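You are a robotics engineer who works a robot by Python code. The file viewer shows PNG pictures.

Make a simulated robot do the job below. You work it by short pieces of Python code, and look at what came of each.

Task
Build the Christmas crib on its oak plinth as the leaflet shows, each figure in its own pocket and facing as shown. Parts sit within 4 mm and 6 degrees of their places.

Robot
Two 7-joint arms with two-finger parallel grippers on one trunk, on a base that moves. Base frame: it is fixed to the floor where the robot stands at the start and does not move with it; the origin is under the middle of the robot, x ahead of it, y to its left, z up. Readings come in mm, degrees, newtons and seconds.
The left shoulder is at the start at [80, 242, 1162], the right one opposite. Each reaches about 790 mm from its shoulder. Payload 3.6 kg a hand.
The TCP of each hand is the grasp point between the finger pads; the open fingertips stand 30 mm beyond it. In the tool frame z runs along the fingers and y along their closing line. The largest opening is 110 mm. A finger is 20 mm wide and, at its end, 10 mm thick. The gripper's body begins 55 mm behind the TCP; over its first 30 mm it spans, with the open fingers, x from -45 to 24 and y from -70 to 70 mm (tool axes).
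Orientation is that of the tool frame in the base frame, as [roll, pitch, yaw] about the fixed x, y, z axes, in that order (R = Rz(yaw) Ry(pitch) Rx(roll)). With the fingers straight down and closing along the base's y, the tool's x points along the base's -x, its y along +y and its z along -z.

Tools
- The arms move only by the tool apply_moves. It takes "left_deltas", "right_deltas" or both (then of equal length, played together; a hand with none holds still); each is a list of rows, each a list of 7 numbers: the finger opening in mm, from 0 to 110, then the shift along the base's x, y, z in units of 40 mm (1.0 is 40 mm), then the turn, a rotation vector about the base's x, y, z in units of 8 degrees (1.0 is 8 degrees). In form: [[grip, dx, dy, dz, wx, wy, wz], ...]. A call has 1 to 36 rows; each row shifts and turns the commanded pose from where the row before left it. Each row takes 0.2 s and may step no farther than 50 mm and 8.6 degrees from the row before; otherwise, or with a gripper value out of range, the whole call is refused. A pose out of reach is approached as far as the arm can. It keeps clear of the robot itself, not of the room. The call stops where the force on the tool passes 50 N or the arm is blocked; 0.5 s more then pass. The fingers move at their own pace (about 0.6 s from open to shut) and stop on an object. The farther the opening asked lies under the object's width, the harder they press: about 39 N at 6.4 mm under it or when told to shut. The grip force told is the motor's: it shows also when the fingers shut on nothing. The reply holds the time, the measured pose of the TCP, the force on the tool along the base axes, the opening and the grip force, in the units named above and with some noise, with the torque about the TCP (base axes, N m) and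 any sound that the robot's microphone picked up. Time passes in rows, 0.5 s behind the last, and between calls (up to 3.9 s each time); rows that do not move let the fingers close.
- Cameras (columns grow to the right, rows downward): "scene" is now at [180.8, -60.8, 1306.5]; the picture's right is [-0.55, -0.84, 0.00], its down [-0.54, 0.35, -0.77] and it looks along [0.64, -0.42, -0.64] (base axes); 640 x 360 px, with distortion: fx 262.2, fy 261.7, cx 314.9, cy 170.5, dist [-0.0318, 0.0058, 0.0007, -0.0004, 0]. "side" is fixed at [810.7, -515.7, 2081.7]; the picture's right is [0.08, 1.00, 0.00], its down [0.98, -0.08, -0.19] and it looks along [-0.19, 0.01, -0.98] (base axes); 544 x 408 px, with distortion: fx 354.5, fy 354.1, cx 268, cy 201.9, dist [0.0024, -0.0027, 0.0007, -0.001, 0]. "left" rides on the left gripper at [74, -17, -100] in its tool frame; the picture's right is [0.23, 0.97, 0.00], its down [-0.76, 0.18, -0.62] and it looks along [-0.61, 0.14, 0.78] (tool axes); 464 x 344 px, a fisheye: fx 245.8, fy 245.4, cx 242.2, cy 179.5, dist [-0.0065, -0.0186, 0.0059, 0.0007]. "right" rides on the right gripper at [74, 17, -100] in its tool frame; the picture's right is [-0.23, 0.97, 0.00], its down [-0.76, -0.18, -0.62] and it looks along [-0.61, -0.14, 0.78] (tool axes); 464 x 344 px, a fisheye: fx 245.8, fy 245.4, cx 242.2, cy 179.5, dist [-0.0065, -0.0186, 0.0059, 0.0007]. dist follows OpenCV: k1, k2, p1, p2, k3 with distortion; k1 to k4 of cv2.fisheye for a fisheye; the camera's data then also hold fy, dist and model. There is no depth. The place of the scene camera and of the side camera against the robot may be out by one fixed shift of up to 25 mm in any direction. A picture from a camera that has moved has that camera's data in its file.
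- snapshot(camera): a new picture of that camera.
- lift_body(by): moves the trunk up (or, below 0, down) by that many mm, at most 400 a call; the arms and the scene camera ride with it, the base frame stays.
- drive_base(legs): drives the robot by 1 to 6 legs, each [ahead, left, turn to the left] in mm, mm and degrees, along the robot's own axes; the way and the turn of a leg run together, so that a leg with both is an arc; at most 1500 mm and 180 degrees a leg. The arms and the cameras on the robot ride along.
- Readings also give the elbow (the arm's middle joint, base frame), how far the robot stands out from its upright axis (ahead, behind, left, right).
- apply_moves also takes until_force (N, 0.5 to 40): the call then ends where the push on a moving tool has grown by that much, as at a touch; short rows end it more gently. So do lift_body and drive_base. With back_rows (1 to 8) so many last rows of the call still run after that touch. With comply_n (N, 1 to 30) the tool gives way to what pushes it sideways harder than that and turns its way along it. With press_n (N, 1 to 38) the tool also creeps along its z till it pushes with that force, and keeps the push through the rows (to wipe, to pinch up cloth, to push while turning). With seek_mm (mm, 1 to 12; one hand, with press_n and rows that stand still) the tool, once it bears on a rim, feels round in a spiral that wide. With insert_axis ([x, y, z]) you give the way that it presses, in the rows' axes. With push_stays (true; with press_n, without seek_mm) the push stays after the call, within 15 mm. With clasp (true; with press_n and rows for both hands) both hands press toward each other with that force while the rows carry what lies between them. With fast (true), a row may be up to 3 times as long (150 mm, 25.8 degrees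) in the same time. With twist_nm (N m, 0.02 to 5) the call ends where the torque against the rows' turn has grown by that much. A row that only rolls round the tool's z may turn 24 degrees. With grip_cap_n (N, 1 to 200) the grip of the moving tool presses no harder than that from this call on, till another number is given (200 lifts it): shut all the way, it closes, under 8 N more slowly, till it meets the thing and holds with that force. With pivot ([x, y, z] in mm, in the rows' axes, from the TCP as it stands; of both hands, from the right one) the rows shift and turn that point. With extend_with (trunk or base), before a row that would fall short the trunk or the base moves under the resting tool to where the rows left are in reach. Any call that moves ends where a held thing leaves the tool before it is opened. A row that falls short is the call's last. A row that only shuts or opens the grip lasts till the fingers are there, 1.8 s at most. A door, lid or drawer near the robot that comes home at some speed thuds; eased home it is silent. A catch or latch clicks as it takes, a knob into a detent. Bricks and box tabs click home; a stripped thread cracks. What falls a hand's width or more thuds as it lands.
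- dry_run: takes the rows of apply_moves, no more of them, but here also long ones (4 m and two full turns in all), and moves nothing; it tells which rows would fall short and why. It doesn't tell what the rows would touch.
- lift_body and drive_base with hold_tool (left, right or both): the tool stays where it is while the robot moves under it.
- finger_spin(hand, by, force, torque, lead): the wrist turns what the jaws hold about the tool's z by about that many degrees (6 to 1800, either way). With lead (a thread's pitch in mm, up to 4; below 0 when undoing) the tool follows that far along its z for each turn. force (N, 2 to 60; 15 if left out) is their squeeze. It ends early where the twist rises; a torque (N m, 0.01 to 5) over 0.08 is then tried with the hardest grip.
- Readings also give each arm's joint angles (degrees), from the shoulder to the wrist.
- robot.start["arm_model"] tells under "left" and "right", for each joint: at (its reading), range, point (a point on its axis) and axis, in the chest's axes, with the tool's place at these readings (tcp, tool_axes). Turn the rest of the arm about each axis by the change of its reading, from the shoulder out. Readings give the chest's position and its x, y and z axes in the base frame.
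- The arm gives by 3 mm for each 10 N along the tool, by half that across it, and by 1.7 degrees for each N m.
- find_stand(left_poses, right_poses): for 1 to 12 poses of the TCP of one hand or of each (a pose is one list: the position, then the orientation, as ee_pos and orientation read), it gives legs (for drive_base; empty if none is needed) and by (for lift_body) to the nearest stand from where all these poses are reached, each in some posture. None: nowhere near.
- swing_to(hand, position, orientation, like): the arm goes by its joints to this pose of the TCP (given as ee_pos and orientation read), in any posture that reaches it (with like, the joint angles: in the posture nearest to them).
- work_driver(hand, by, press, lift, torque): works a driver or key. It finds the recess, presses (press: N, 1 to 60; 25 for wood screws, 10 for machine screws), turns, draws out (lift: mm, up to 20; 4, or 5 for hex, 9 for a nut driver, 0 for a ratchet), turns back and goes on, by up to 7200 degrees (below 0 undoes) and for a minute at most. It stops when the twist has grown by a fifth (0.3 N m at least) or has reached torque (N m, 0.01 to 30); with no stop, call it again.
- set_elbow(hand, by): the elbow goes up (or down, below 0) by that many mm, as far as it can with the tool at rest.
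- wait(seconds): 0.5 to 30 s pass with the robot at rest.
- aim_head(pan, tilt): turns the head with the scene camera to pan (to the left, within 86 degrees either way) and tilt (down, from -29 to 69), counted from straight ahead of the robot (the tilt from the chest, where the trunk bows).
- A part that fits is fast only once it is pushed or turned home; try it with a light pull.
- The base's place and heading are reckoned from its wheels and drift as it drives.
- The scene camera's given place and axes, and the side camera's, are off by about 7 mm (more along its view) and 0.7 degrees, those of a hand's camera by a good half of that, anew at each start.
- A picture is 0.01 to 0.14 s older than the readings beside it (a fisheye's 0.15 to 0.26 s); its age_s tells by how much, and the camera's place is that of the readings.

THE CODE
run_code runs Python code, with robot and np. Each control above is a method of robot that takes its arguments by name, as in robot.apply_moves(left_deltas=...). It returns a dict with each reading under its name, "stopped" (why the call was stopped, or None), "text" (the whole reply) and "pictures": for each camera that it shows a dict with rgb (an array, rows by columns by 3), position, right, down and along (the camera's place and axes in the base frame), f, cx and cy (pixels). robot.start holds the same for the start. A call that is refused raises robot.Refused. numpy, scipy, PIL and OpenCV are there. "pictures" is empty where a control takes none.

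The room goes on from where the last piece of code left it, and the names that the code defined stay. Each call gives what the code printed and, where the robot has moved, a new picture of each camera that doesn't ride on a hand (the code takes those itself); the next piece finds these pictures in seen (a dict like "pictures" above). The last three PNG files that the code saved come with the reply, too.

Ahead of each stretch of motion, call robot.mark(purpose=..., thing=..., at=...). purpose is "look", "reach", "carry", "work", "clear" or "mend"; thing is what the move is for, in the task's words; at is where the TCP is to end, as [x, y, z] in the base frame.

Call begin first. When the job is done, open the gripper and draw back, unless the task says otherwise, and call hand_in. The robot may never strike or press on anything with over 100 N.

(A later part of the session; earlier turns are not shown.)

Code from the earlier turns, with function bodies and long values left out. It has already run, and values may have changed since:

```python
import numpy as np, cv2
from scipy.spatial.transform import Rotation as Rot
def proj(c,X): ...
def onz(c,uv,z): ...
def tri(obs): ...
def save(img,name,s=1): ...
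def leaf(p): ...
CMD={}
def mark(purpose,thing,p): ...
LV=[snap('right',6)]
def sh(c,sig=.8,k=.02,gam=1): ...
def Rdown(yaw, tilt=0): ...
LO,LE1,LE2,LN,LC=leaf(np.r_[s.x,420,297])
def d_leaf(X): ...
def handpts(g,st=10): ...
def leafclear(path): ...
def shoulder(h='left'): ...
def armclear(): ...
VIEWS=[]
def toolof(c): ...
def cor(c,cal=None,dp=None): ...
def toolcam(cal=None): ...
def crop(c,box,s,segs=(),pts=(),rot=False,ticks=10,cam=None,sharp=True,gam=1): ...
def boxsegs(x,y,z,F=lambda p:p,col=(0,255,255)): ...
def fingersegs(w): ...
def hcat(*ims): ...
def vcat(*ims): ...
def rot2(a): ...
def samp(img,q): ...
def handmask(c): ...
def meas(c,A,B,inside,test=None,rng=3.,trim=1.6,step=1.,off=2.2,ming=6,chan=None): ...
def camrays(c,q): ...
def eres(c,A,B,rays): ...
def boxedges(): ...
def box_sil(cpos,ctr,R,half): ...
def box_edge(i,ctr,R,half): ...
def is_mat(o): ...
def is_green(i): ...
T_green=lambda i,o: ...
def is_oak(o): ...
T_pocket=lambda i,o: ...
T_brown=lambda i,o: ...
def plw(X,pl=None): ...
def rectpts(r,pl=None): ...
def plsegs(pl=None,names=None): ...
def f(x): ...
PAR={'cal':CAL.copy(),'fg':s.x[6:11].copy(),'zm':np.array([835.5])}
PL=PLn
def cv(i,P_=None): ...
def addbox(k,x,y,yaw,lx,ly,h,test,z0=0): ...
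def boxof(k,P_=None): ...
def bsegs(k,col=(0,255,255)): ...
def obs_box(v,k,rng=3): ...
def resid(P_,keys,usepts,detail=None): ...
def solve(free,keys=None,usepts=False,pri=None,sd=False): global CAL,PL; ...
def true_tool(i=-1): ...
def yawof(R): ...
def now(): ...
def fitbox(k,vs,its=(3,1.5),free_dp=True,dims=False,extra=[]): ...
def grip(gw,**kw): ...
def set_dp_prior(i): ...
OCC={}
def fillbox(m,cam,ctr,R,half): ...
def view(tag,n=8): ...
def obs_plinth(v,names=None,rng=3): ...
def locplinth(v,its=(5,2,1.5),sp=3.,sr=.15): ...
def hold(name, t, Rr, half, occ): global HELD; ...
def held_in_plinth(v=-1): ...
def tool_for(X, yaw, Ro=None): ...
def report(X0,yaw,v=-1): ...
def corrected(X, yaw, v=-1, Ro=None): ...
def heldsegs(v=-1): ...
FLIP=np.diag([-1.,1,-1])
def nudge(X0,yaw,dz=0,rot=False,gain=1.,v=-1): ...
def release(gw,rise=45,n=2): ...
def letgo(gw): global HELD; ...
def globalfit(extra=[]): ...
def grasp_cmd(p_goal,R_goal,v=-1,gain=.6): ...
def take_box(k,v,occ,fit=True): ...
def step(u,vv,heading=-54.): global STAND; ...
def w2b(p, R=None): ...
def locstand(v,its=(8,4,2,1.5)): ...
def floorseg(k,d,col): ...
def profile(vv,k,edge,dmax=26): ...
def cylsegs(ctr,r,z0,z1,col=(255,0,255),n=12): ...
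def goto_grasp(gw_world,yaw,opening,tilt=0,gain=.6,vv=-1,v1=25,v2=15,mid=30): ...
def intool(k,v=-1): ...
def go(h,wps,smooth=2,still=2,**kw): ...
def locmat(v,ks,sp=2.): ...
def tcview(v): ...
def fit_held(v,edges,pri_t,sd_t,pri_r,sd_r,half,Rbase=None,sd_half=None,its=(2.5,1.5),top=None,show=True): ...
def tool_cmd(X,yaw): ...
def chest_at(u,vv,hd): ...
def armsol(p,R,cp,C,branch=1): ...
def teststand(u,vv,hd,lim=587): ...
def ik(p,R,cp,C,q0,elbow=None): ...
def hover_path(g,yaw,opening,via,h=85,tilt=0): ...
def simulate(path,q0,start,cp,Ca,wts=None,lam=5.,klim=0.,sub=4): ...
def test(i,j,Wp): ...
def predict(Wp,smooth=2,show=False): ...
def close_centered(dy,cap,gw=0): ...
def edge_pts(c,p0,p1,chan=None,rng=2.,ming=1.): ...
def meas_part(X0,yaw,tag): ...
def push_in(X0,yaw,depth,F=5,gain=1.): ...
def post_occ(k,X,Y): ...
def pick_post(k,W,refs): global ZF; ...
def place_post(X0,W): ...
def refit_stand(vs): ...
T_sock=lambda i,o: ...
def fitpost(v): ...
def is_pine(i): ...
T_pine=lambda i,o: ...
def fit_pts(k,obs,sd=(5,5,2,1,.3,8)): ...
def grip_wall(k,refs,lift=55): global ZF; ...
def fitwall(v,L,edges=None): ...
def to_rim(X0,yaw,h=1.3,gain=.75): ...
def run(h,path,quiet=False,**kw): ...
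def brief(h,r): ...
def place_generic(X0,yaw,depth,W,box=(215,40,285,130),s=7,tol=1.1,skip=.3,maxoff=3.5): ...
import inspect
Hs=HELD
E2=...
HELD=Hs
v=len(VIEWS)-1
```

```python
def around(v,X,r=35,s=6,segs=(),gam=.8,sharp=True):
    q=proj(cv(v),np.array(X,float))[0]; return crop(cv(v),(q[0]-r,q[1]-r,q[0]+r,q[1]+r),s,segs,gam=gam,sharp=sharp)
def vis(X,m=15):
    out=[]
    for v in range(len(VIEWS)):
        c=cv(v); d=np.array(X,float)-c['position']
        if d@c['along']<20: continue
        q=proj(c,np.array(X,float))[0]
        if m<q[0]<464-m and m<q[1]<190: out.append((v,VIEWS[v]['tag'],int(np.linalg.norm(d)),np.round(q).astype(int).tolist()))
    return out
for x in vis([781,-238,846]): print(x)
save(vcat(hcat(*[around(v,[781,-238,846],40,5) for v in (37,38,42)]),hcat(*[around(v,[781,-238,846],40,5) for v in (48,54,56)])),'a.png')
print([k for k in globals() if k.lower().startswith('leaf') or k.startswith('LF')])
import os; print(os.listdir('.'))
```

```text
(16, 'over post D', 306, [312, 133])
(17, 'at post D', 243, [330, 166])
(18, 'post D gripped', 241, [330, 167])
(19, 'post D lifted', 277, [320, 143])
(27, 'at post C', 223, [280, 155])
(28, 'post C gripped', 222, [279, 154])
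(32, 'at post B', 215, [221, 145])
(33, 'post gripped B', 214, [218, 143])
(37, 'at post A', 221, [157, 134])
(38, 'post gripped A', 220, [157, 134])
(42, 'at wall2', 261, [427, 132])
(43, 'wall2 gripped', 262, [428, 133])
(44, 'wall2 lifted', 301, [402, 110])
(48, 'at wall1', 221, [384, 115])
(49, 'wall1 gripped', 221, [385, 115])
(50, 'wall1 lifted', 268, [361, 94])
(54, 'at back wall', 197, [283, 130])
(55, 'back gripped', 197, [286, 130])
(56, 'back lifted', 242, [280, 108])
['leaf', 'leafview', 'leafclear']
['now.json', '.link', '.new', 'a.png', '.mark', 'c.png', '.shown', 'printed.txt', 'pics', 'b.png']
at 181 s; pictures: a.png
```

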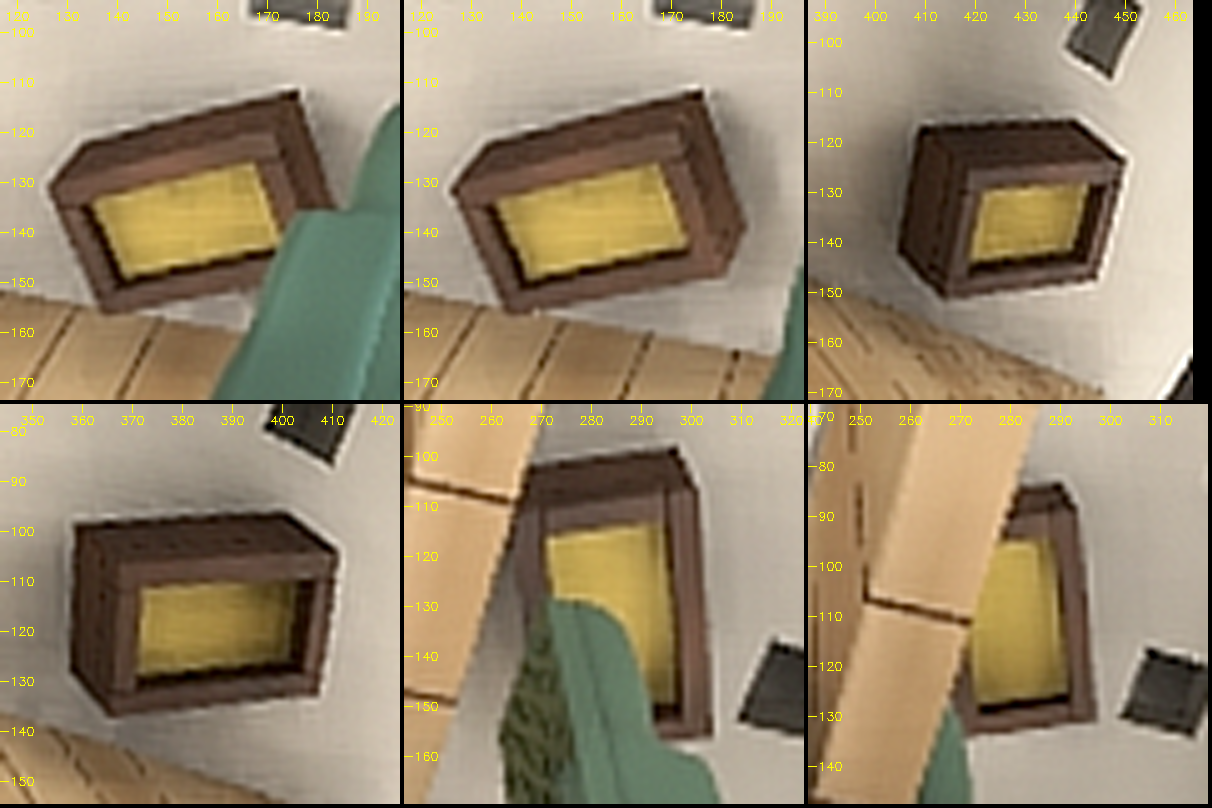

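```python
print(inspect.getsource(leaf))
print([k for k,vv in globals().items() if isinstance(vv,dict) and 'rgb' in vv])
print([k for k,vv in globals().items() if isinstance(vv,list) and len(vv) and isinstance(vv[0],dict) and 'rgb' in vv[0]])
# manger corners: view 38
c=cv(38)
b=onz(c,np.array([[176,112.],[185,139],[135,122]]),836.5); print(b)
cx=(b[1]+b[2])/2; d=b[0]-b[2]; yaw=np.degrees(np.arctan2(d[1],d[0])); print(cx,yaw,np.linalg.norm(d),np.linalg.norm(b[1]-b[0]))
addbox('manger',cx[0],cx[1],yaw,44,28,20,T_brown)
fitbox('manger',[38,48,42,54,28,33],its=(4,2,1.5),dims=True,free_dp=False)
save(vcat(hcat(*[around(v,[781,-238,846],40,5,bsegs('manger')) for v in (28,38,42)]),hcat(*[around(v,[781,-238,846],40,5,bsegs('manger')) for v in (48,54,33)])),'a.png')
```

```text
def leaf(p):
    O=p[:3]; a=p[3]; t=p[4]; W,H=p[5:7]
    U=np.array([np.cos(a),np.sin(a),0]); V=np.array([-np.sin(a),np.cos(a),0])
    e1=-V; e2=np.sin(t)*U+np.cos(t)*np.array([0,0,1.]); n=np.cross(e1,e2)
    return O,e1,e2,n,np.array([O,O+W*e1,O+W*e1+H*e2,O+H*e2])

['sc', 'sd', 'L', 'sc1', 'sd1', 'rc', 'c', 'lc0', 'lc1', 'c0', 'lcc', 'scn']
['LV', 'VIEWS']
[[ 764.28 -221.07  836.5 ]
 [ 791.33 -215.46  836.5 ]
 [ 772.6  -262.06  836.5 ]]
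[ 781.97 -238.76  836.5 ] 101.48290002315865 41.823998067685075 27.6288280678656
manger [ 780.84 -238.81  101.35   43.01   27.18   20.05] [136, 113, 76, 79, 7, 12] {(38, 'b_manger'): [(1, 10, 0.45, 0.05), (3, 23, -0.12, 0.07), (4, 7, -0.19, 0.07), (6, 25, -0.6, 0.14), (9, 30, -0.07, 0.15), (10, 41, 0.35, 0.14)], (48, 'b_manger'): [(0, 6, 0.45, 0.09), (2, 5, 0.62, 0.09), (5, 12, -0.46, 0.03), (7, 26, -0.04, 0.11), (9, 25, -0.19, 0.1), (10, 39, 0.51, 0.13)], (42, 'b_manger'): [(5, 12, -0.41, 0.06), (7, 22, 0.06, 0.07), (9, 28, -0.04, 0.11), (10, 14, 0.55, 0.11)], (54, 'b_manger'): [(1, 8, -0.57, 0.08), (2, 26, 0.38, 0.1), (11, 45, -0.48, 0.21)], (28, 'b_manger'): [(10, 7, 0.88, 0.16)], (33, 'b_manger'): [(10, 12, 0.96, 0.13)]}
at 181 s; pictures: a.png
```

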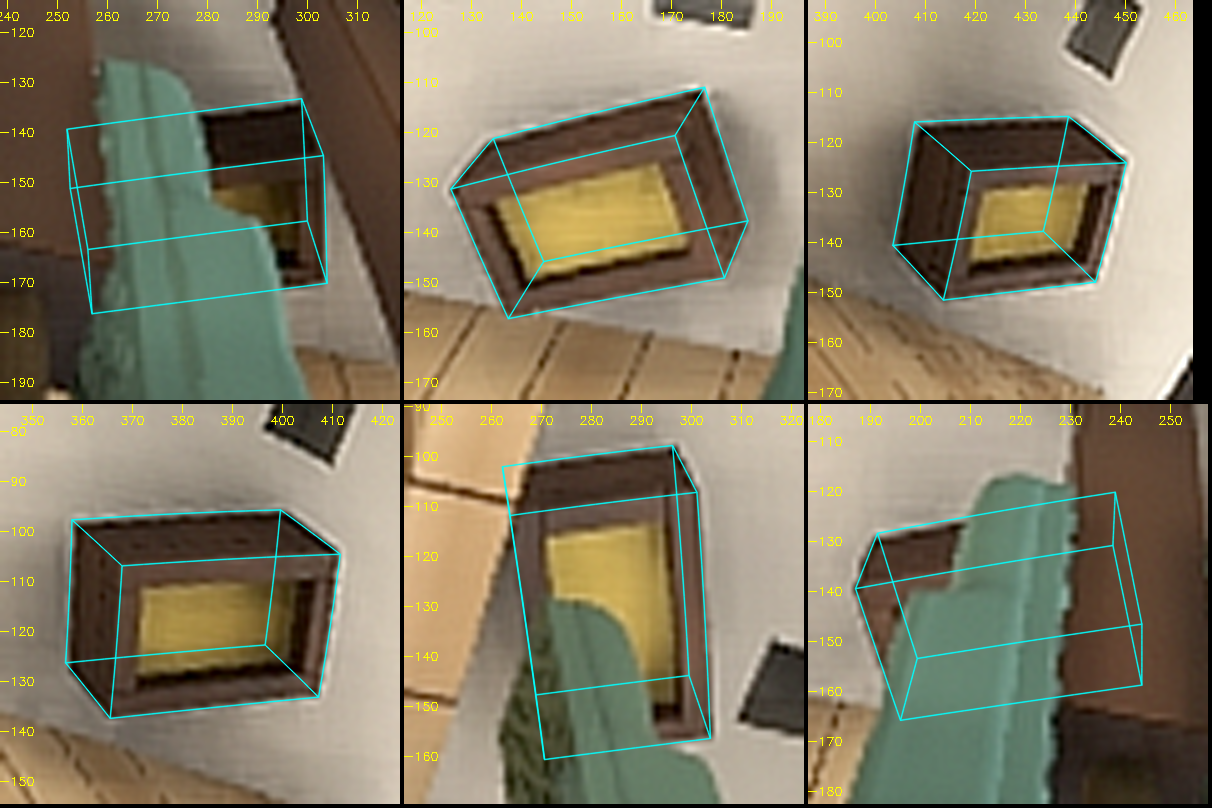

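```python
print(len(LV),[x.get('tag') for x in LV], LO,LE1,LE2,LN)
def leafortho(c,a0,a1,b0,b1,s):
    A,B=np.meshgrid(np.arange(a0,a1,1/s),np.arange(b1,b0,-1/s))
    P=LO+A.ravel()[:,None]*LE1+B.ravel()[:,None]*LE2
    uv=proj(c,P).astype(np.float32)
    return cv2.remap(sh(c)['rgb'],uv[:,0].reshape(A.shape),uv[:,1].reshape(A.shape),cv2.INTER_CUBIC)
ims=[cv2.resize(x['rgb'],None,fx=1.5,fy=1.5,interpolation=cv2.INTER_CUBIC) for x in LV]
save(vcat(*[hcat(*ims[i:i+2]) for i in range(0,len(ims),2)]),'a.png')
```

```text
4 [None, None, None, None] [ 359.71 -750.63  831.98] [-0.2  -0.98 -0.  ] [ 0.49 -0.1   0.87] [-0.85  0.17  0.5 ]
at 181 s; pictures: a.png
```

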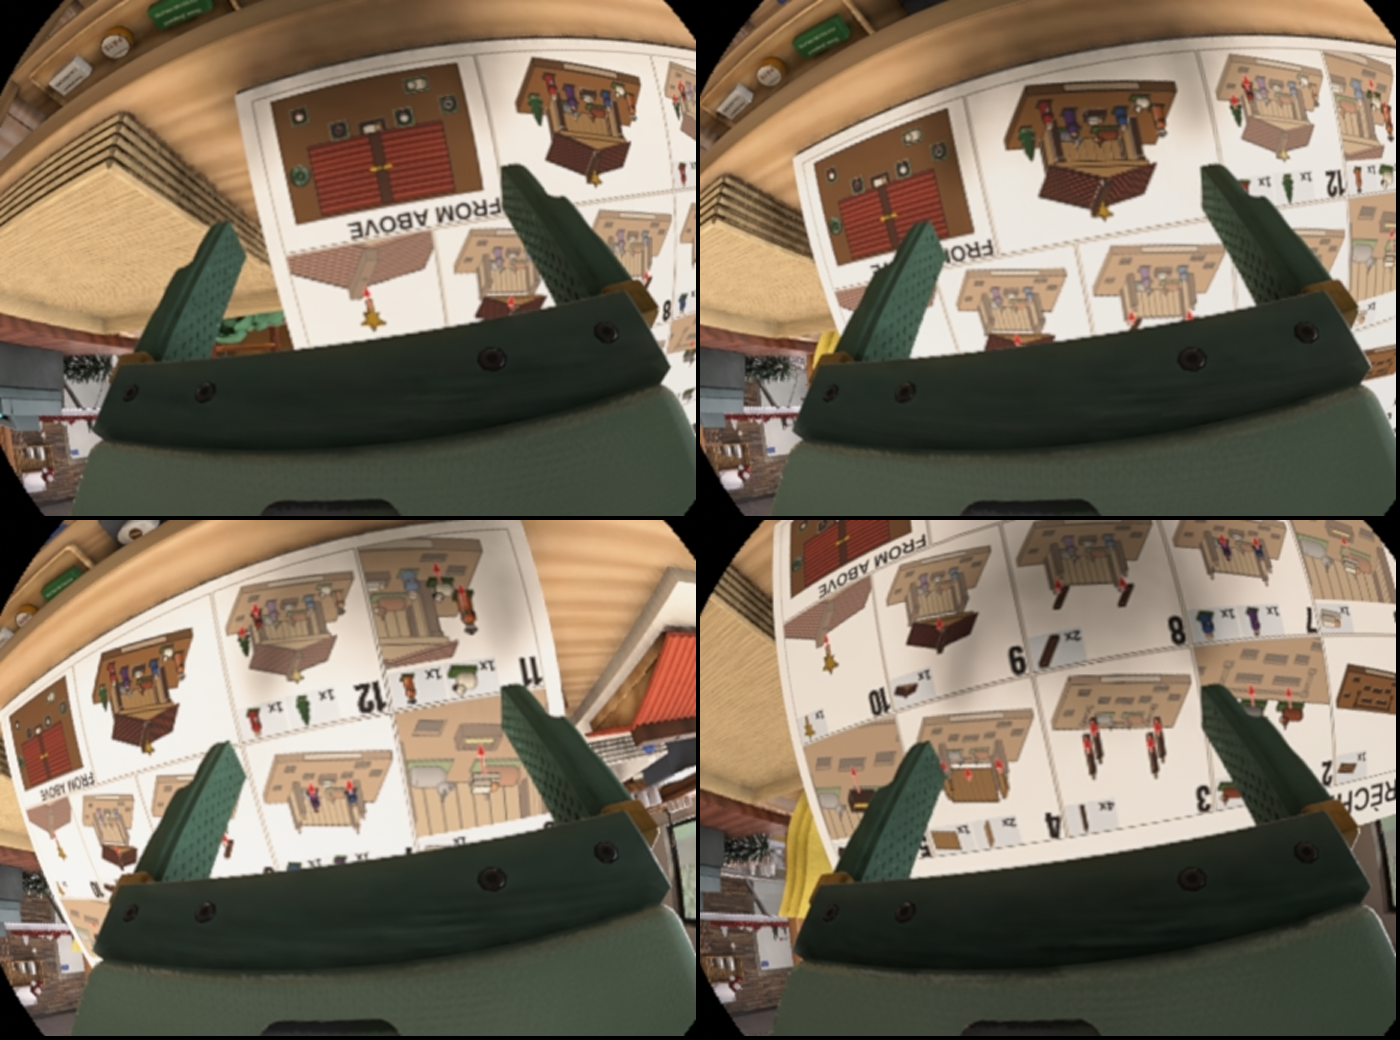

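```python
OCC['wB']=[(plw([40,0,46]),rot2(PL[3]),np.array([5,73,47.]))]
print(OCC['wL'])
b=PAR['b_manger']; b[3:6]=[43.6,27.6,20]
gp,gR=w2b(np.array([b[0],b[1],836.5+37]),Rdown(b[2]-180))
p0=CMD['left'][0]
W=[dict(p=p0+[0,0,30],g=24,v=25),dict(p=p0+[0,0,85],g=26,v=35),dict(p=p0+[0,60,100],g=35,v=40),dict(p=[770,-560,1000],R=gR,g=46,v=45),dict(p=gp+[0,-50,95],v=45),dict(p=gp+[0,0,45],v=30),dict(p=gp,v=18)]
o=predict(W,show=True)
```

```text
[(array([ 0., 85., 46.]), array([[1., 0., 0.],
       [0., 1., 0.],
       [0., 0., 1.]]), array([28.,  5., 47.]))]
[-58. 116.  44.  69. 133. -83.  -4.] [ 647. -620. 1211.] 0.0 207
[-55. 115.  44.  69. 134. -87.  -2.] [ 647. -616. 1218.] 0.0 211
[-50. 115.  44.  70. 136. -92.  -0.] [ 646. -611. 1228.] 0.0 217
[-45. 112.  43.  72. 136. -98.   3.] [ 646. -594. 1234.] 0.0 226
[ -38.  106.   42.   78.  135. -104.    6.] [ 647. -559. 1226.] 0.0 238
[ -30.   97.   41.   84.  132. -112.   12.] [ 645. -518. 1200.] 0.0 249
[ -25.   86.   44.   90.  131. -125.   20.] [ 637. -482. 1158.] 0.0 256
[ -25.   77.   53.   94.  133. -138.   28.] [ 623. -455. 1120.] 0.0 261
[ -30.   70.   62.   97.  136. -148.   33.] [ 606. -431. 1096.] 0.0 266
[ -35.   64.   70.   99.  138. -153.   35.] [ 586. -407. 1082.] 0.0 270
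[ -38.   59.   77.   99.  140. -157.   34.] [ 567. -386. 1072.] 0.0 272
[ -40.   54.   81.   98.  140. -161.   31.] [ 549. -372. 1063.] 0.0 273
[ -42.   51.   86.   95.  138. -162.   24.] [ 534. -360. 1058.] 0.0 273
[ -42.   48.   90.   91.  135. -162.   15.] [ 522. -352. 1055.] 0.0 273
[ -42.   47.   93.   85.  130. -162.    6.] [ 515. -348. 1051.] 0.0 273
[ -41.   46.   98.   78.  124. -162.   -4.] [ 514. -349. 1049.] 0.0 273
[ -37.   47.  103.   70.  114. -162.  -15.] [ 521. -357. 1043.] 0.0 273
[ -28.   50.  109.   63.   97. -161.  -29.] [ 536. -377. 1032.] 0.0 272
[ -27.   50.  111.   58.   82. -149.  -44.] [ 538. -379. 1033.] 0.0 272
[ -29.   50.  110.   54.   77. -140.  -52.] [ 535. -375. 1034.] 0.0 273
[ -29.   49.  108.   52.   74. -134.  -55.] [ 532. -375. 1030.] 0.0 273
[ -28.   48.  106.   51.   73. -131.  -58.] [ 530. -375. 1027.] 0.0 272
[ -28.   48.  106.   50.   72. -129.  -58.] [ 530. -376. 1026.] 0.0 272
  predict: arm-leaflet 207 hand-leaflet 205 lowest elbow 1026 miss 0.0 end q [ -28.   48.  106.   50.   72. -129.  -58.] [ 530. -376. 1026.]
at 181 s; pictures: none, as the robot has not moved
```

```python
OCC['wB']=[(np.array([40,0,46.]),np.eye(3),np.array([5,73,47.]))]
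mark('clear','back wall',p0+[0,0,85])
letgo(24)
mark('reach','manger',gp)
W=[dict(p=p0+[0,0,30],g=24,v=25),dict(p=p0+[0,0,82],g=26,v=35),dict(p=p0+[0,60,92],g=35,v=40),dict(p=[780,-560,975],R=gR,g=46,v=45),dict(p=gp+[0,-50,75],v=45),dict(p=gp+[0,0,42],v=30),dict(p=gp,v=18)]
o=predict(W)
r=go('left',W)
v=view('at manger'); locmat(v,['sockB','sockC','sockD','beam2','manger']); fitbox('manger',[v]); intool('manger')
save(crop(cv(v),(0,0,464,230),3,bsegs('manger')+bsegs('sockB')+bsegs('sockC')+bsegs('sockD')+bsegs('beam2'),ticks=20),'a.png')
```

```text
t=182.2 stop=None p=[ 782.9 -860.5  927.6] err=[-0.68  1.43  1.3 ] rerr=[0.01 0.27 0.01] F=[0.15, -0.06, 0.2] tq=[-0.04, -0.02, -0.01] w=24.2 gf=0.1
   q [-58.9, 115.8, 43.8, 68.3, 133.2, -82.1, -4.7] elb [646.5, -621.9, 1209.3]
  predict: arm-leaflet 207 hand-leaflet 207 lowest elbow 1023 miss 0.0 end q [ -28.   48.  106.   50.   72. -130.  -58.] [ 531. -376. 1026.]
t=187.4 stop=None p=[ 780.4 -238.5  873. ] err=[ 0.23 -1.54 -0.5 ] rerr=[-0.02  0.1  -0.11] F=[0.08, -0.07, -0.24] tq=[0.03, 0.01, -0.02] w=46.2 gf=0.0
   q [-38.0, 46.3, 99.0, 51.3, 85.1, -124.6, -55.3] elb [516.6, -353.7, 1034.8]
view 60 at manger
  locmat 60 [109, 27, 0, 202, 204] [-0.26  0.4   1.54 -0.04 -0.25  0.19] sd [0.1  0.1  0.16]
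manger [ 780.9  -238.95  101.44   43.58   27.61   19.98] [205] {(60, 'b_manger'): [(1, 16, -0.0, 0.19), (3, 43, 0.34, 0.17), (4, 12, -0.39, 0.21), (6, 45, -0.43, 0.17), (9, 60, -0.03, 0.18), (10, 29, -0.19, 0.21)]}
  underside in tool [ 0.41  1.22 38.25] rot [  -0.07   -0.21 -179.99] tcp [ 779.69 -239.58  874.77]
at 187 s; pictures: scene, side, a.png
```

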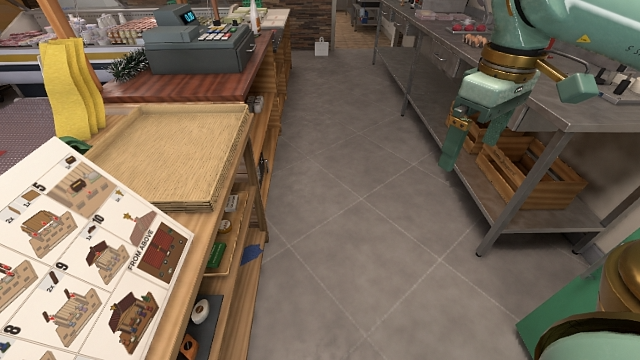

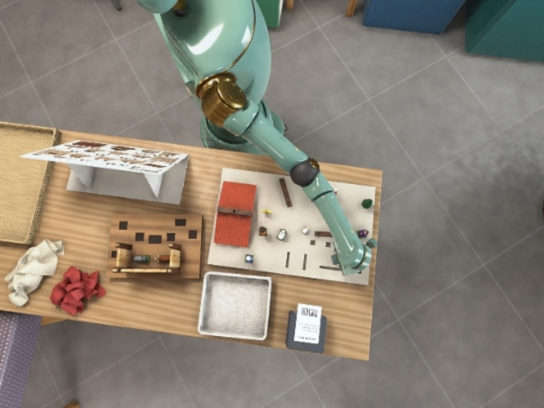

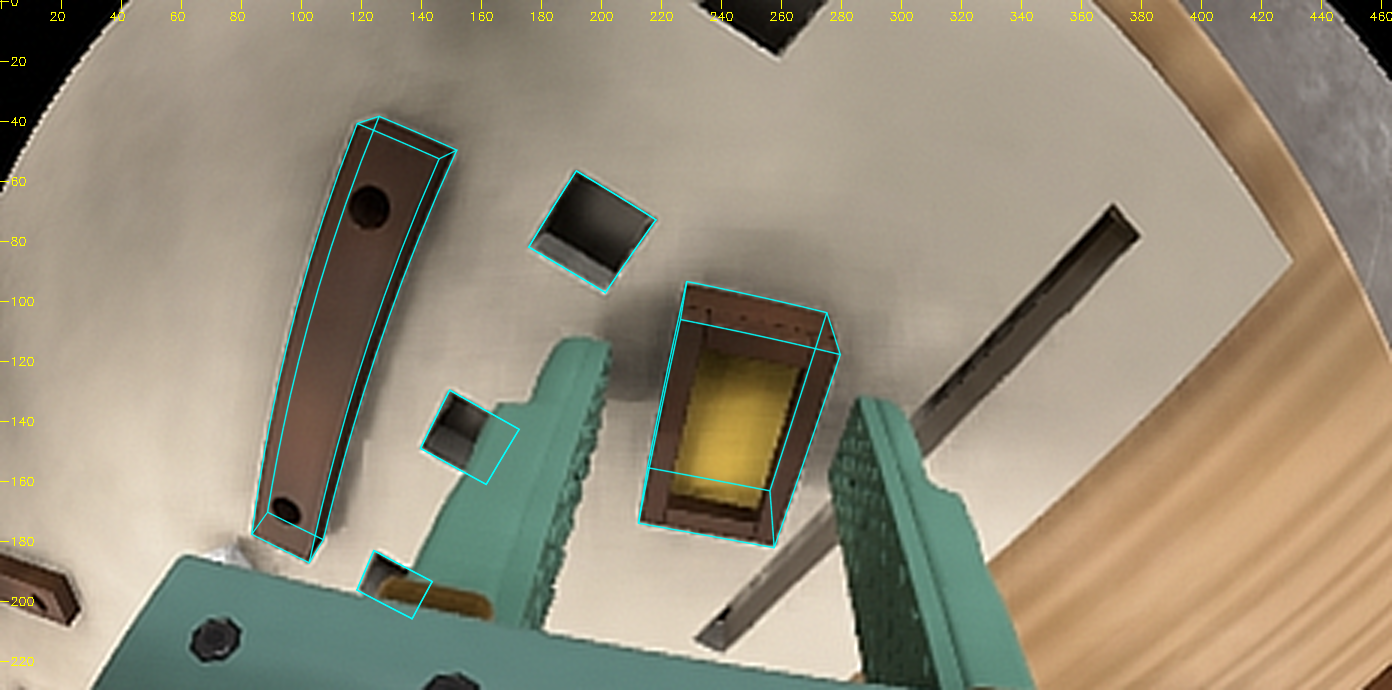

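```python
b=PAR['b_manger']; b[2]-=180
r=close_centered(1.2,20)
v=view('manger gripped'); locmat(v,['sockB','sockC','beam2'])
take_box('manger',v,[([0,0,10],[23,15,11])])
save(hcat(crop(cv(v),(180,80,300,200),7,heldsegs(),gam=.7),crop(cv(v),(180,80,300,200),7,[],gam=.7)),'a.png')
```

```text
t=188.9 stop=None p=[ 779.8 -237.9  873. ] err=[-1.54 -1.18 -0.5 ] rerr=[0.1  0.02 0.39] F=[0.08, 0.1, 0.49] tq=[-0.01, -0.02, -0.01] w=27.2 gf=18.7
   q [-38.1, 46.8, 99.0, 50.5, 84.8, -124.1, -55.4] elb [519.0, -357.0, 1034.2]
view 61 manger gripped
  locmat 61 [109, 84, 255] [ 0.06  0.79  1.03 -0.05 -0.26  0.11] sd [0.15 0.11 0.32]
manger [ 781.19 -238.79  -78.3    43.56   27.63   19.96] [119] {(61, 'b_manger'): [(1, 12, -0.62, 0.13), (2, 45, 0.45, 0.16), (7, 38, -0.2, 0.22), (8, 9, 0.19, 0.12), (11, 15, 0.16, 0.1)]}
held manger [ 0.62 -0.07 37.84] [-0.19  0.   -0.06]
at 189 s; pictures: scene, side, a.png
```

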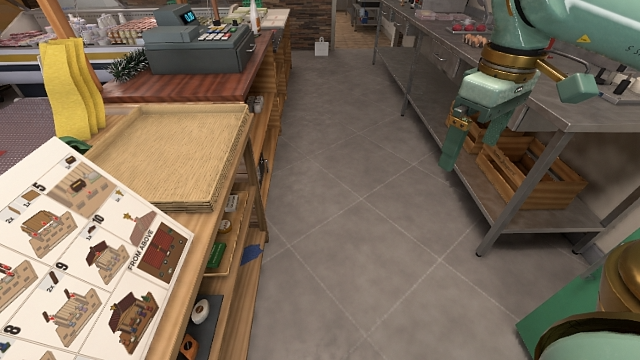

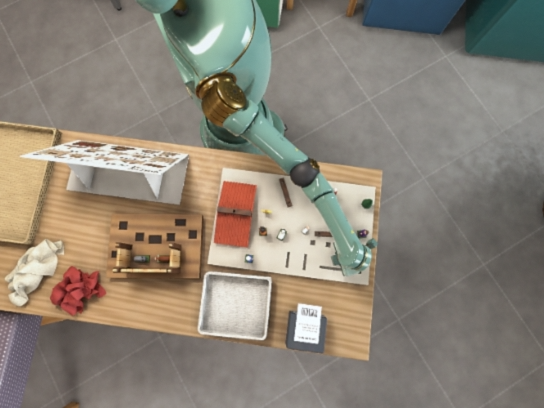

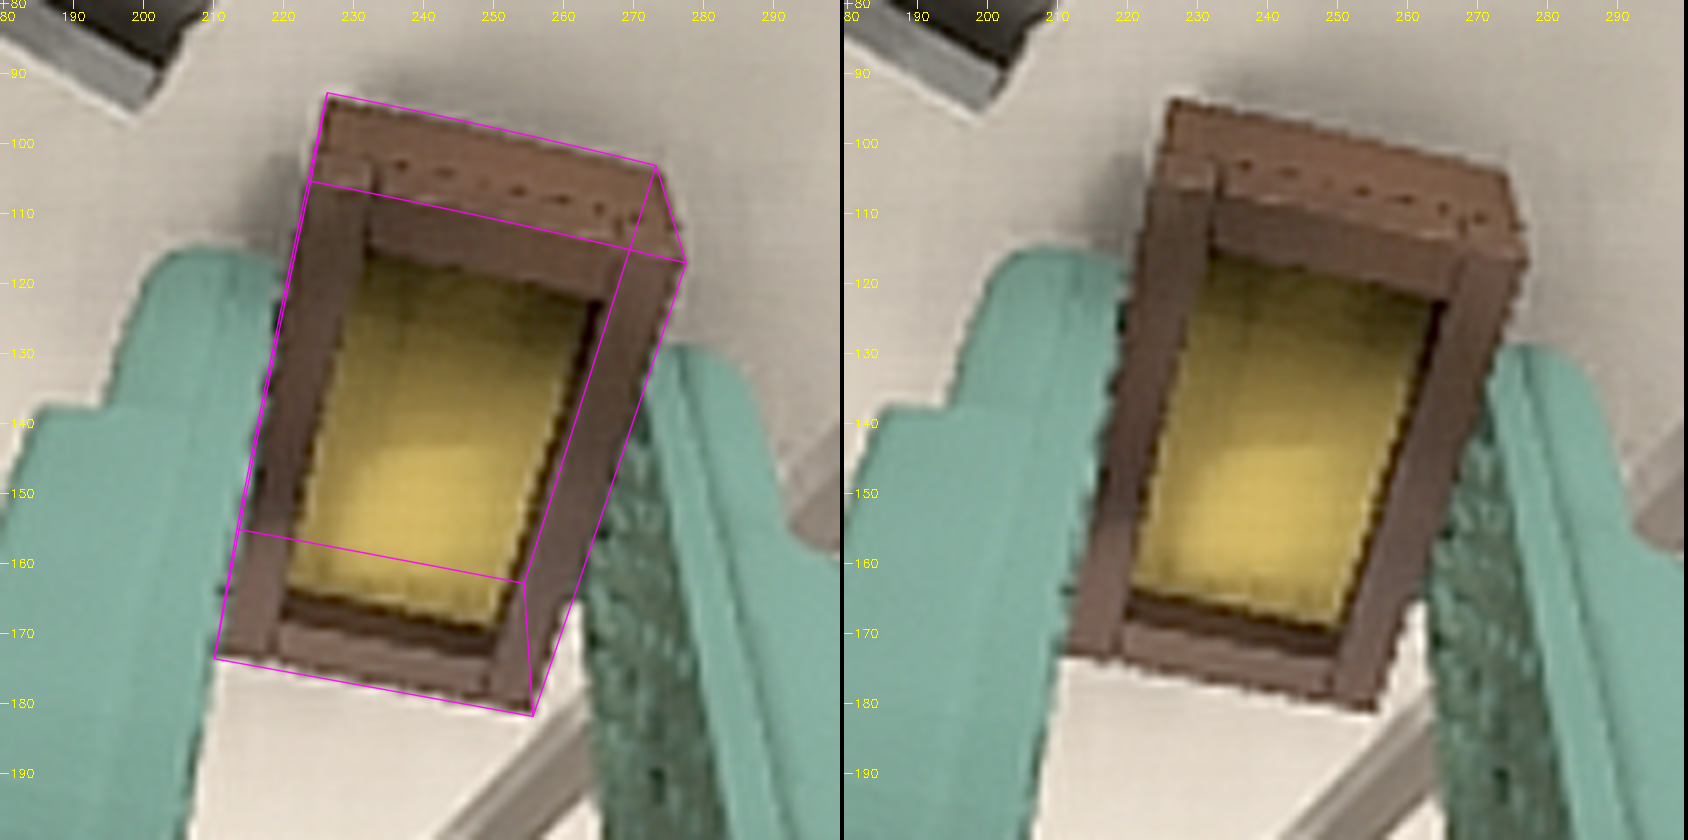

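```python
Xb=[674,-347,843]
L_=vis(Xb)
for x in L_: print(x)
L_=sorted(L_,key=lambda x:x[2])[:12]
ims=[]
for x in L_:
    im=around(x[0],Xb,28,6); cv2.putText(im,str(x[0]),(150,330),0,.7,(255,0,0),2); ims.append(im)
save(vcat(*[hcat(*ims[i:i+4]) for i in range(0,len(ims),4)]),'a.png')
```

```text
(2, 'way to ox 2', 284, [226, 63])
(3, 'over ox', 206, [334, 41])
(4, 'at ox', 146, [369, 48])
(5, 'ox gripped', 147, [369, 48])
(10, 'over donkey', 243, [174, 160])
(16, 'over post D', 265, [224, 37])
(17, 'at post D', 191, [214, 43])
(18, 'post D gripped', 189, [213, 44])
(19, 'post D lifted', 233, [220, 38])
(27, 'at post C', 201, [147, 35])
(28, 'post C gripped', 201, [146, 35])
(32, 'at post B', 225, [90, 34])
(33, 'post gripped B', 226, [87, 34])
(37, 'at post A', 262, [44, 39])
(38, 'post gripped A', 261, [43, 39])
(54, 'at back wall', 225, [422, 24])
(55, 'back gripped', 226, [424, 25])
(56, 'back lifted', 267, [395, 20])
at 189 s; pictures: a.png
```

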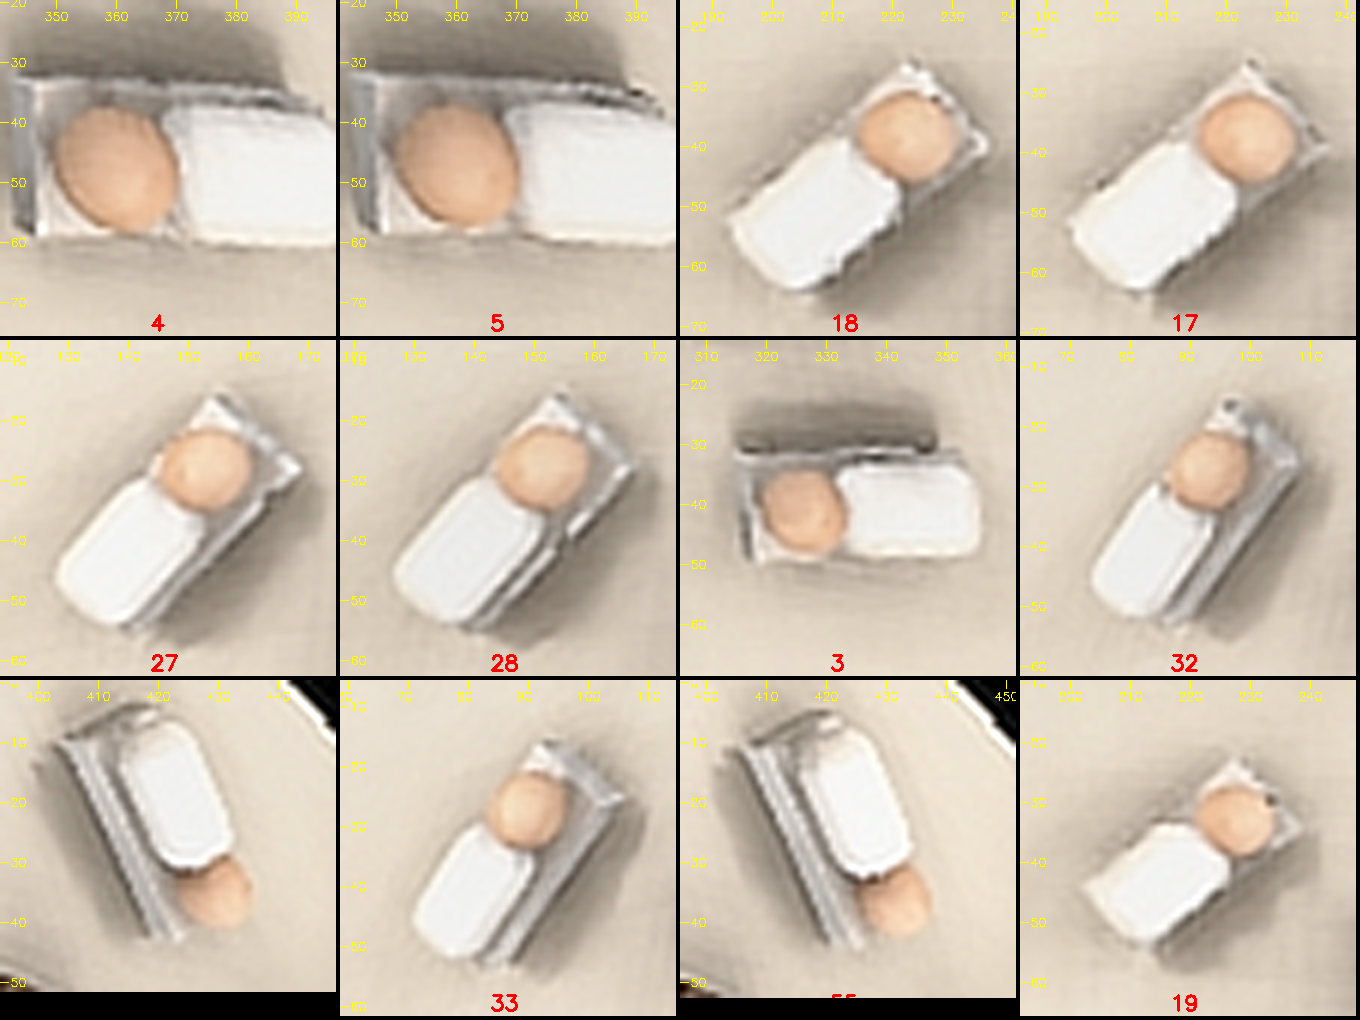

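```python
X0=[-67,0]
pt,Rt=tool_cmd([*X0,6],-90); p0=CMD['left'][0]
def plb(X): return w2b(plw(np.array(X,float)),np.eye(3))[0]
W=[dict(p=p0+[0,0,30],v=20),dict(p=p0+[-10,-60,85],v=40),dict(p=[690,-600,972],R=Rt,v=45),dict(p=plb([-100,110,125]),v=45),dict(p=plb([-85,25,105]),v=35),dict(p=pt+[0,0,35],v=25),dict(p=pt,v=14)]
o=predict(W)
mark('carry','manger',pt-[0,0,10])
r=go('left',W)
v=view('manger over pocket'); locplinth(v); X,e=report(X0,-90)
save(crop(cv(v),(60,0,420,230),4,plsegs()+heldsegs(),gam=.7),'a.png')
```

```text
predict: arm-leaflet 160 hand-leaflet 76 lowest elbow 1038 miss 0.0 end q [-64. 112.  53.  94. 118. -81.  21.] [ 651. -607. 1185.]
t=194.1 stop=None p=[ 673.8 -874.3  888.2] err=[-0.54  0.53 -0.96] rerr=[-0.19  0.11  0.17] F=[-0.26, -0.26, -0.43] tq=[0.0, 0.01, 0.0] w=27.2 gf=17.9
   q [-53.6, 115.7, 36.9, 93.6, 121.0, -72.0, 16.3] elb [646.2, -614.3, 1213.8]
view 62 manger over pocket
  loc n=282 rms=0.18px dp-prior [ 0.66 -1.41  0.75  0.02  0.07 -0.02] sd [0.15 0.09 0.17 0.11 0.17 0.05]
  part off by [-0.59 -1.07  6.09] rot [-0.13  0.25  0.15]
at 194 s; pictures: scene, side, a.png
```

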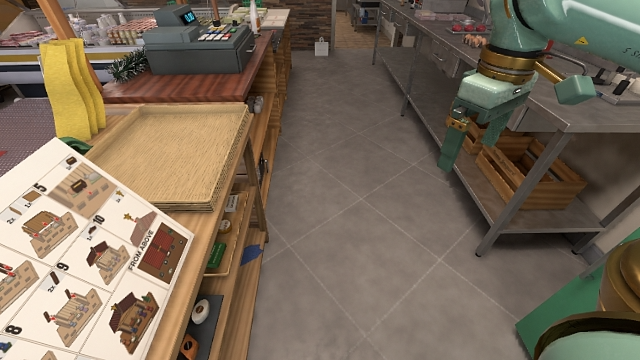

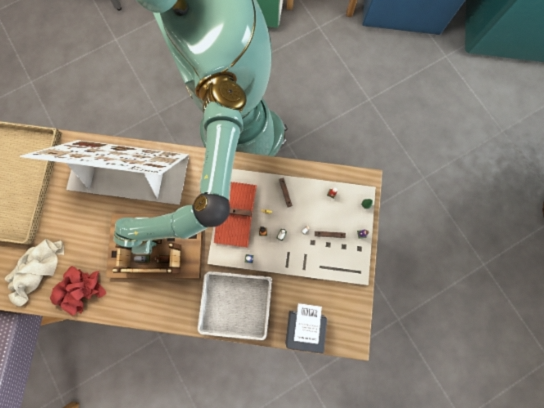

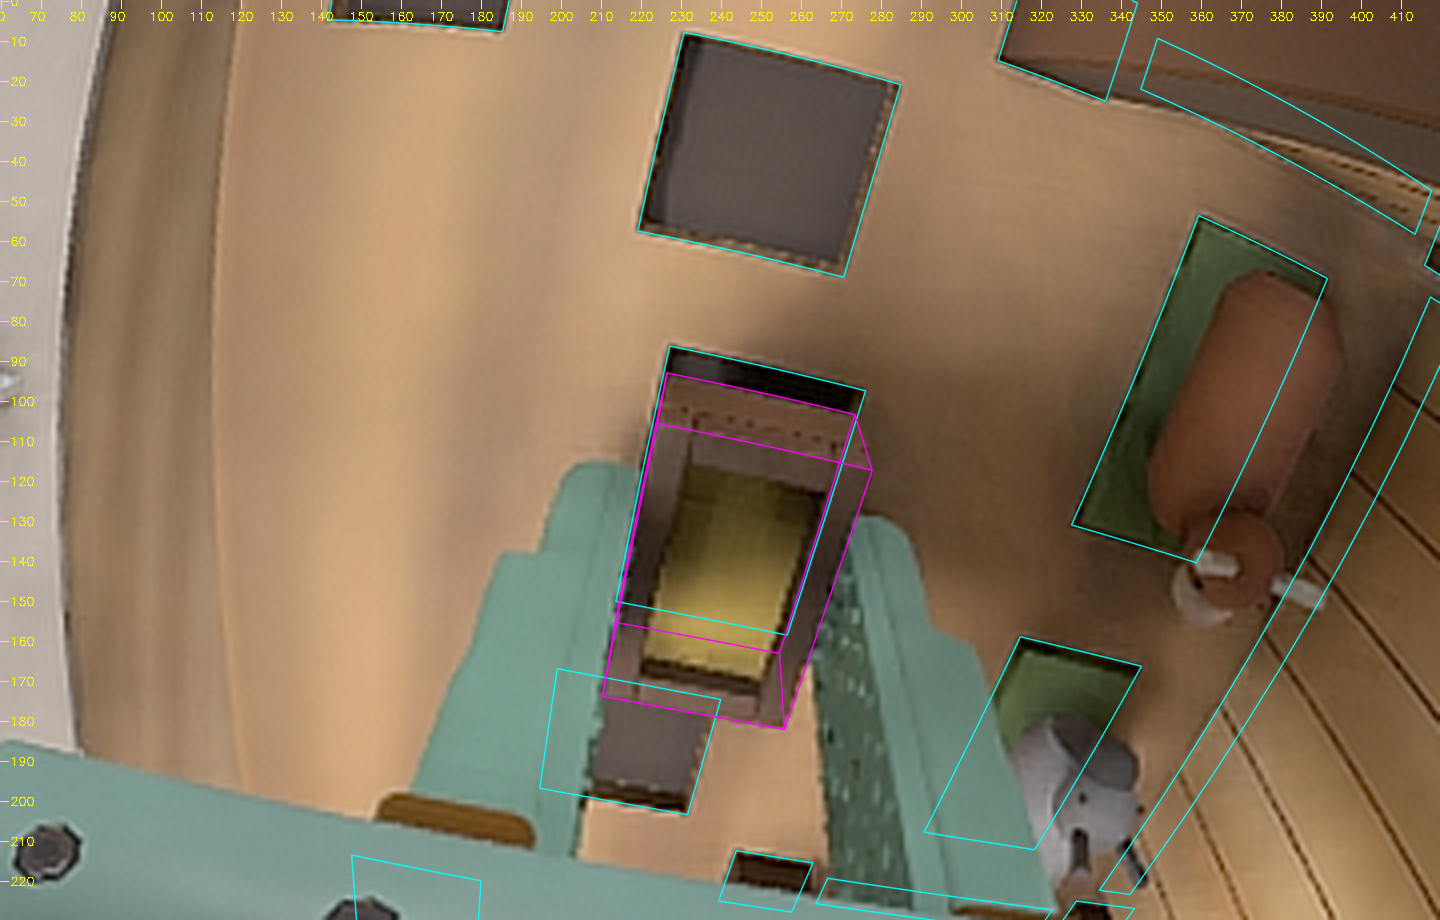

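```python
def seat(X0,yaw,depth,F=4,gain=.8,h=2.5):
    X,_=held_in_plinth(); w=nudge(X0,yaw,h-X[2],gain=gain,rot=True); p1=w['p']
    r=go('left',[dict(p=p1,R=w['R'],v=2.5),dict(p=p1+[0,0,-h-2.5],v=2),dict(p=p1+[0,0,-h-depth-4],v=3)],smooth=0,until_force=F)
    return meas_part(X0,yaw,'down')
X,e=seat(X0,-90,4.5)
v=len(VIEWS)-1
save(crop(cv(v),(160,40,340,200),6,plsegs()+heldsegs(),gam=.7),'a.png')
```

```text
t=195.9 stop=stopped in row 6 (left hand): the force on the tool changed by as much as was asked; the commanded pose now lies on the row's line, as far along as th p=[ 674.7 -875.2  876.9] err=[-0.17 -1.19  2.33] rerr=[-0.19  0.11  0.29] F=[-0.8, -0.2, 0.5] tq=[0.01, -0.01, -0.04] w=27.2 gf=18.2
   q [-53.5, 117.3, 34.0, 92.9, 121.1, -68.4, 14.7] elb [646.2, -625.0, 1212.6]
view 63 down
  loc n=293 rms=0.23px dp-prior [-0.26 -1.16 -0.65 -0.03  0.09 -0.02] sd [0.12 0.09 0.29 0.15 0.19 0.05]
  part off by [ 0.28 -1.1  -6.67] rot [-0.21  0.28  0.21]
at 196 s; pictures: scene, side, a.png
```

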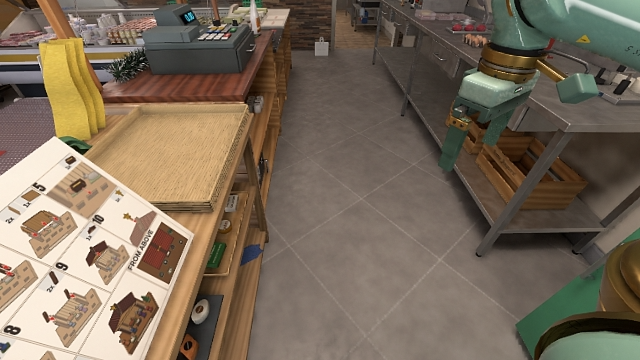

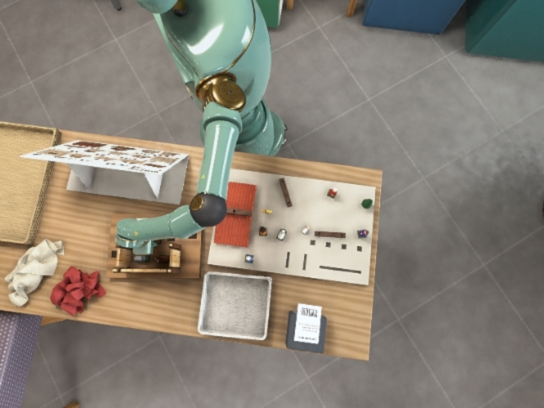

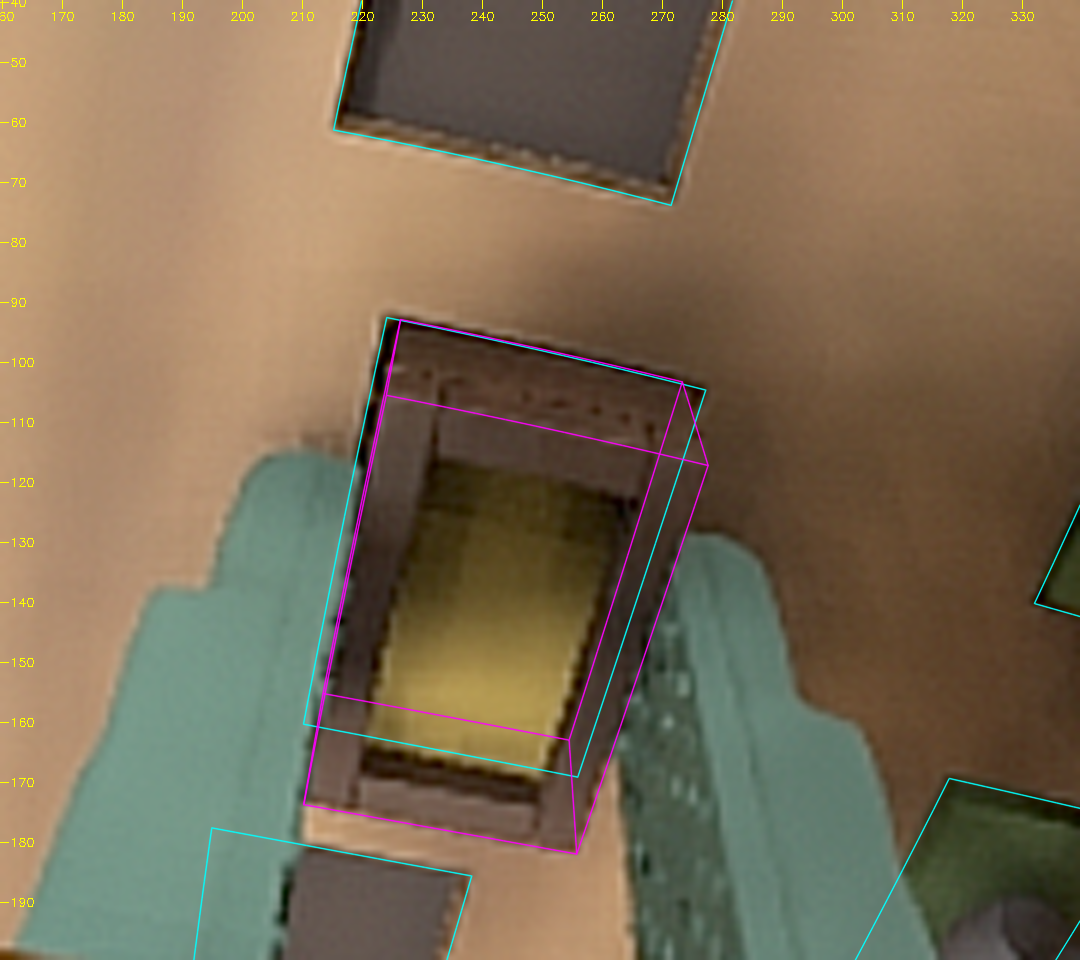

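```python
MG_=held_in_plinth()
def circ_fit(v,X,r0,chan=(1,0,-1),arc=None):
    c=cv(v); q=proj(c,np.array(X,float))[0]
    img=c['rgb'].astype(float); m=(img[...,0]-img[...,2]>45)&(img[...,0]>140)
    yy,xx=np.nonzero(m); k=np.hypot(xx-q[0],yy-q[1])<r0
    return np.array([xx[k].mean(),yy[k].mean()]),k.sum()
obs=[]
for v in (3,4,17,19,27,32,37,54):
    q,n=circ_fit(v,[668.8,-340,851],14); obs.append((cv(v),q)); 
    rr=camrays(cv(v),np.array([q,q+[1,0],q+[0,1]])); a=np.linalg.norm(np.cross(rr[1]-rr[0],rr[2]-rr[0]))
    d=np.linalg.norm(cv(v)['position']-[668.8,-340,851]); print(v,q,n,'dia',2*np.sqrt(n*a/np.pi)*d)
print(tri(obs))
addbox('baby',674,-347,127,30,15,6,lambda i,o: True)
ims=[]
for v in (3,4,17,27,32,37,54,19):
    im=around(v,Xb,30,6,bsegs('baby')); cv2.putText(im,str(v),(150,330),0,.7,(255,0,0),2); ims.append(im)
save(vcat(*[hcat(*ims[i:i+4]) for i in range(0,len(ims),4)]),'a.png')
```

```text
3 [326.5   41.59] 165 dia 11.31371016786254
4 [360.16  48.27] 353 dia 11.370937324573852
17 [222.99  37.41] 205 dia 11.758575369388135
19 [227.23  32.52] 130 dia 11.51057178286605
27 [152.45  27.85] 188 dia 11.763839915045555
32 [92.61 27.07] 151 dia 11.704609923110329
37 [43.49 32.95] 115 dia 11.850569224014297
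54 [430.44  35.41] 128 dia 11.066937998789161
(array([ 668.57, -339.81,  849.75]), [array([-0.3, -0.4]), array([-0.2, -0.1]), array([ 0.3, -0.2]), array([ 0.3, -0.1]), array([-0. , -0.1]), array([-0.6,  0.1]), array([-0.2,  0. ]), array([-0.3, -0.5])])
at 196 s; pictures: a.png
```

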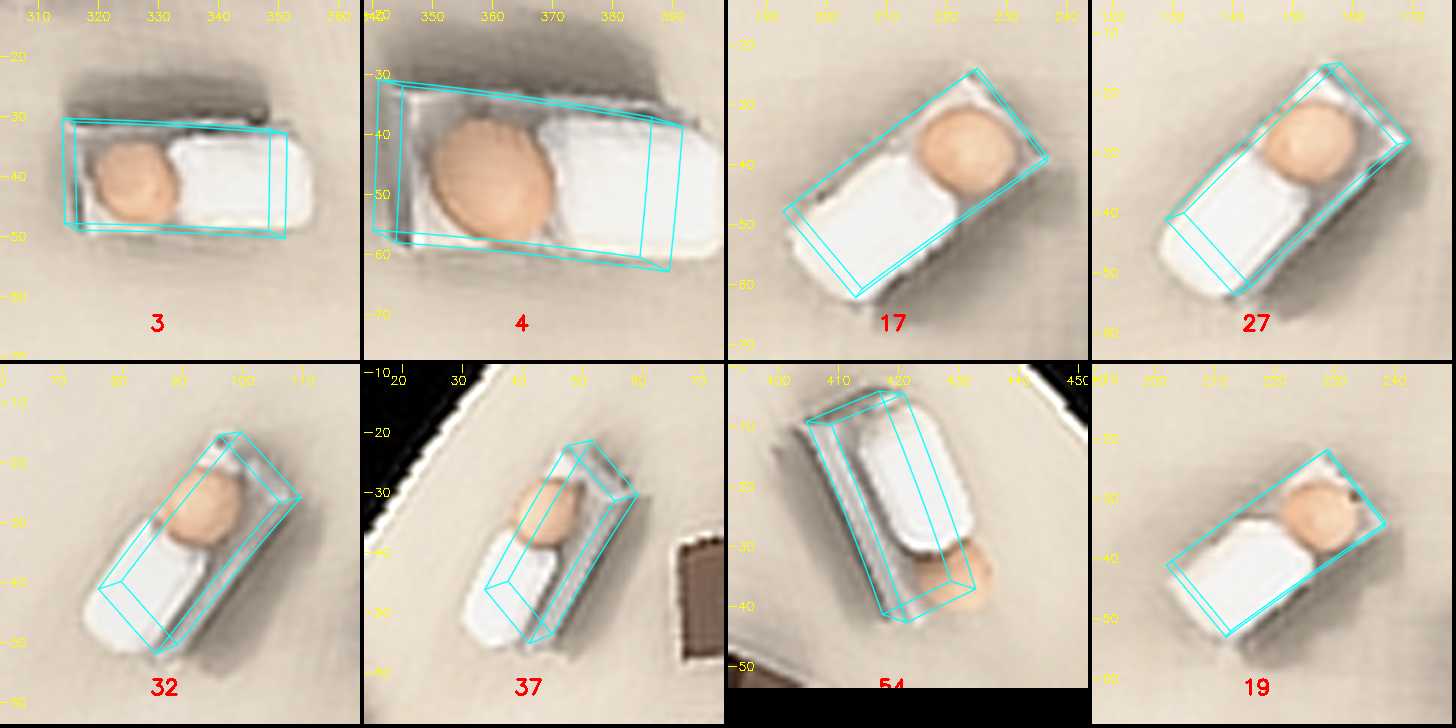

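```python
def around2(v,X,r=28,s=12,segs=(),lo=120,hi=255):
    c=dict(cv(v)); c['rgb']=np.clip((c['rgb'].astype(float)-lo)*255/(hi-lo),0,255).astype(np.uint8)
    q=proj(c,np.array(X,float))[0]; im=crop(c,(q[0]-r,q[1]-r,q[0]+r,q[1]+r),s,segs,sharp=False,ticks=5); cv2.putText(im,str(v),(300,im.shape[0]-10),0,.7,(255,0,0),2); return im
save(vcat(hcat(around2(4,[677,-350,847],34,10),around2(17,Xb)),hcat(around2(32,Xb),around2(54,Xb))),'a.png')
```

```text
at 196 s; pictures: a.png
```

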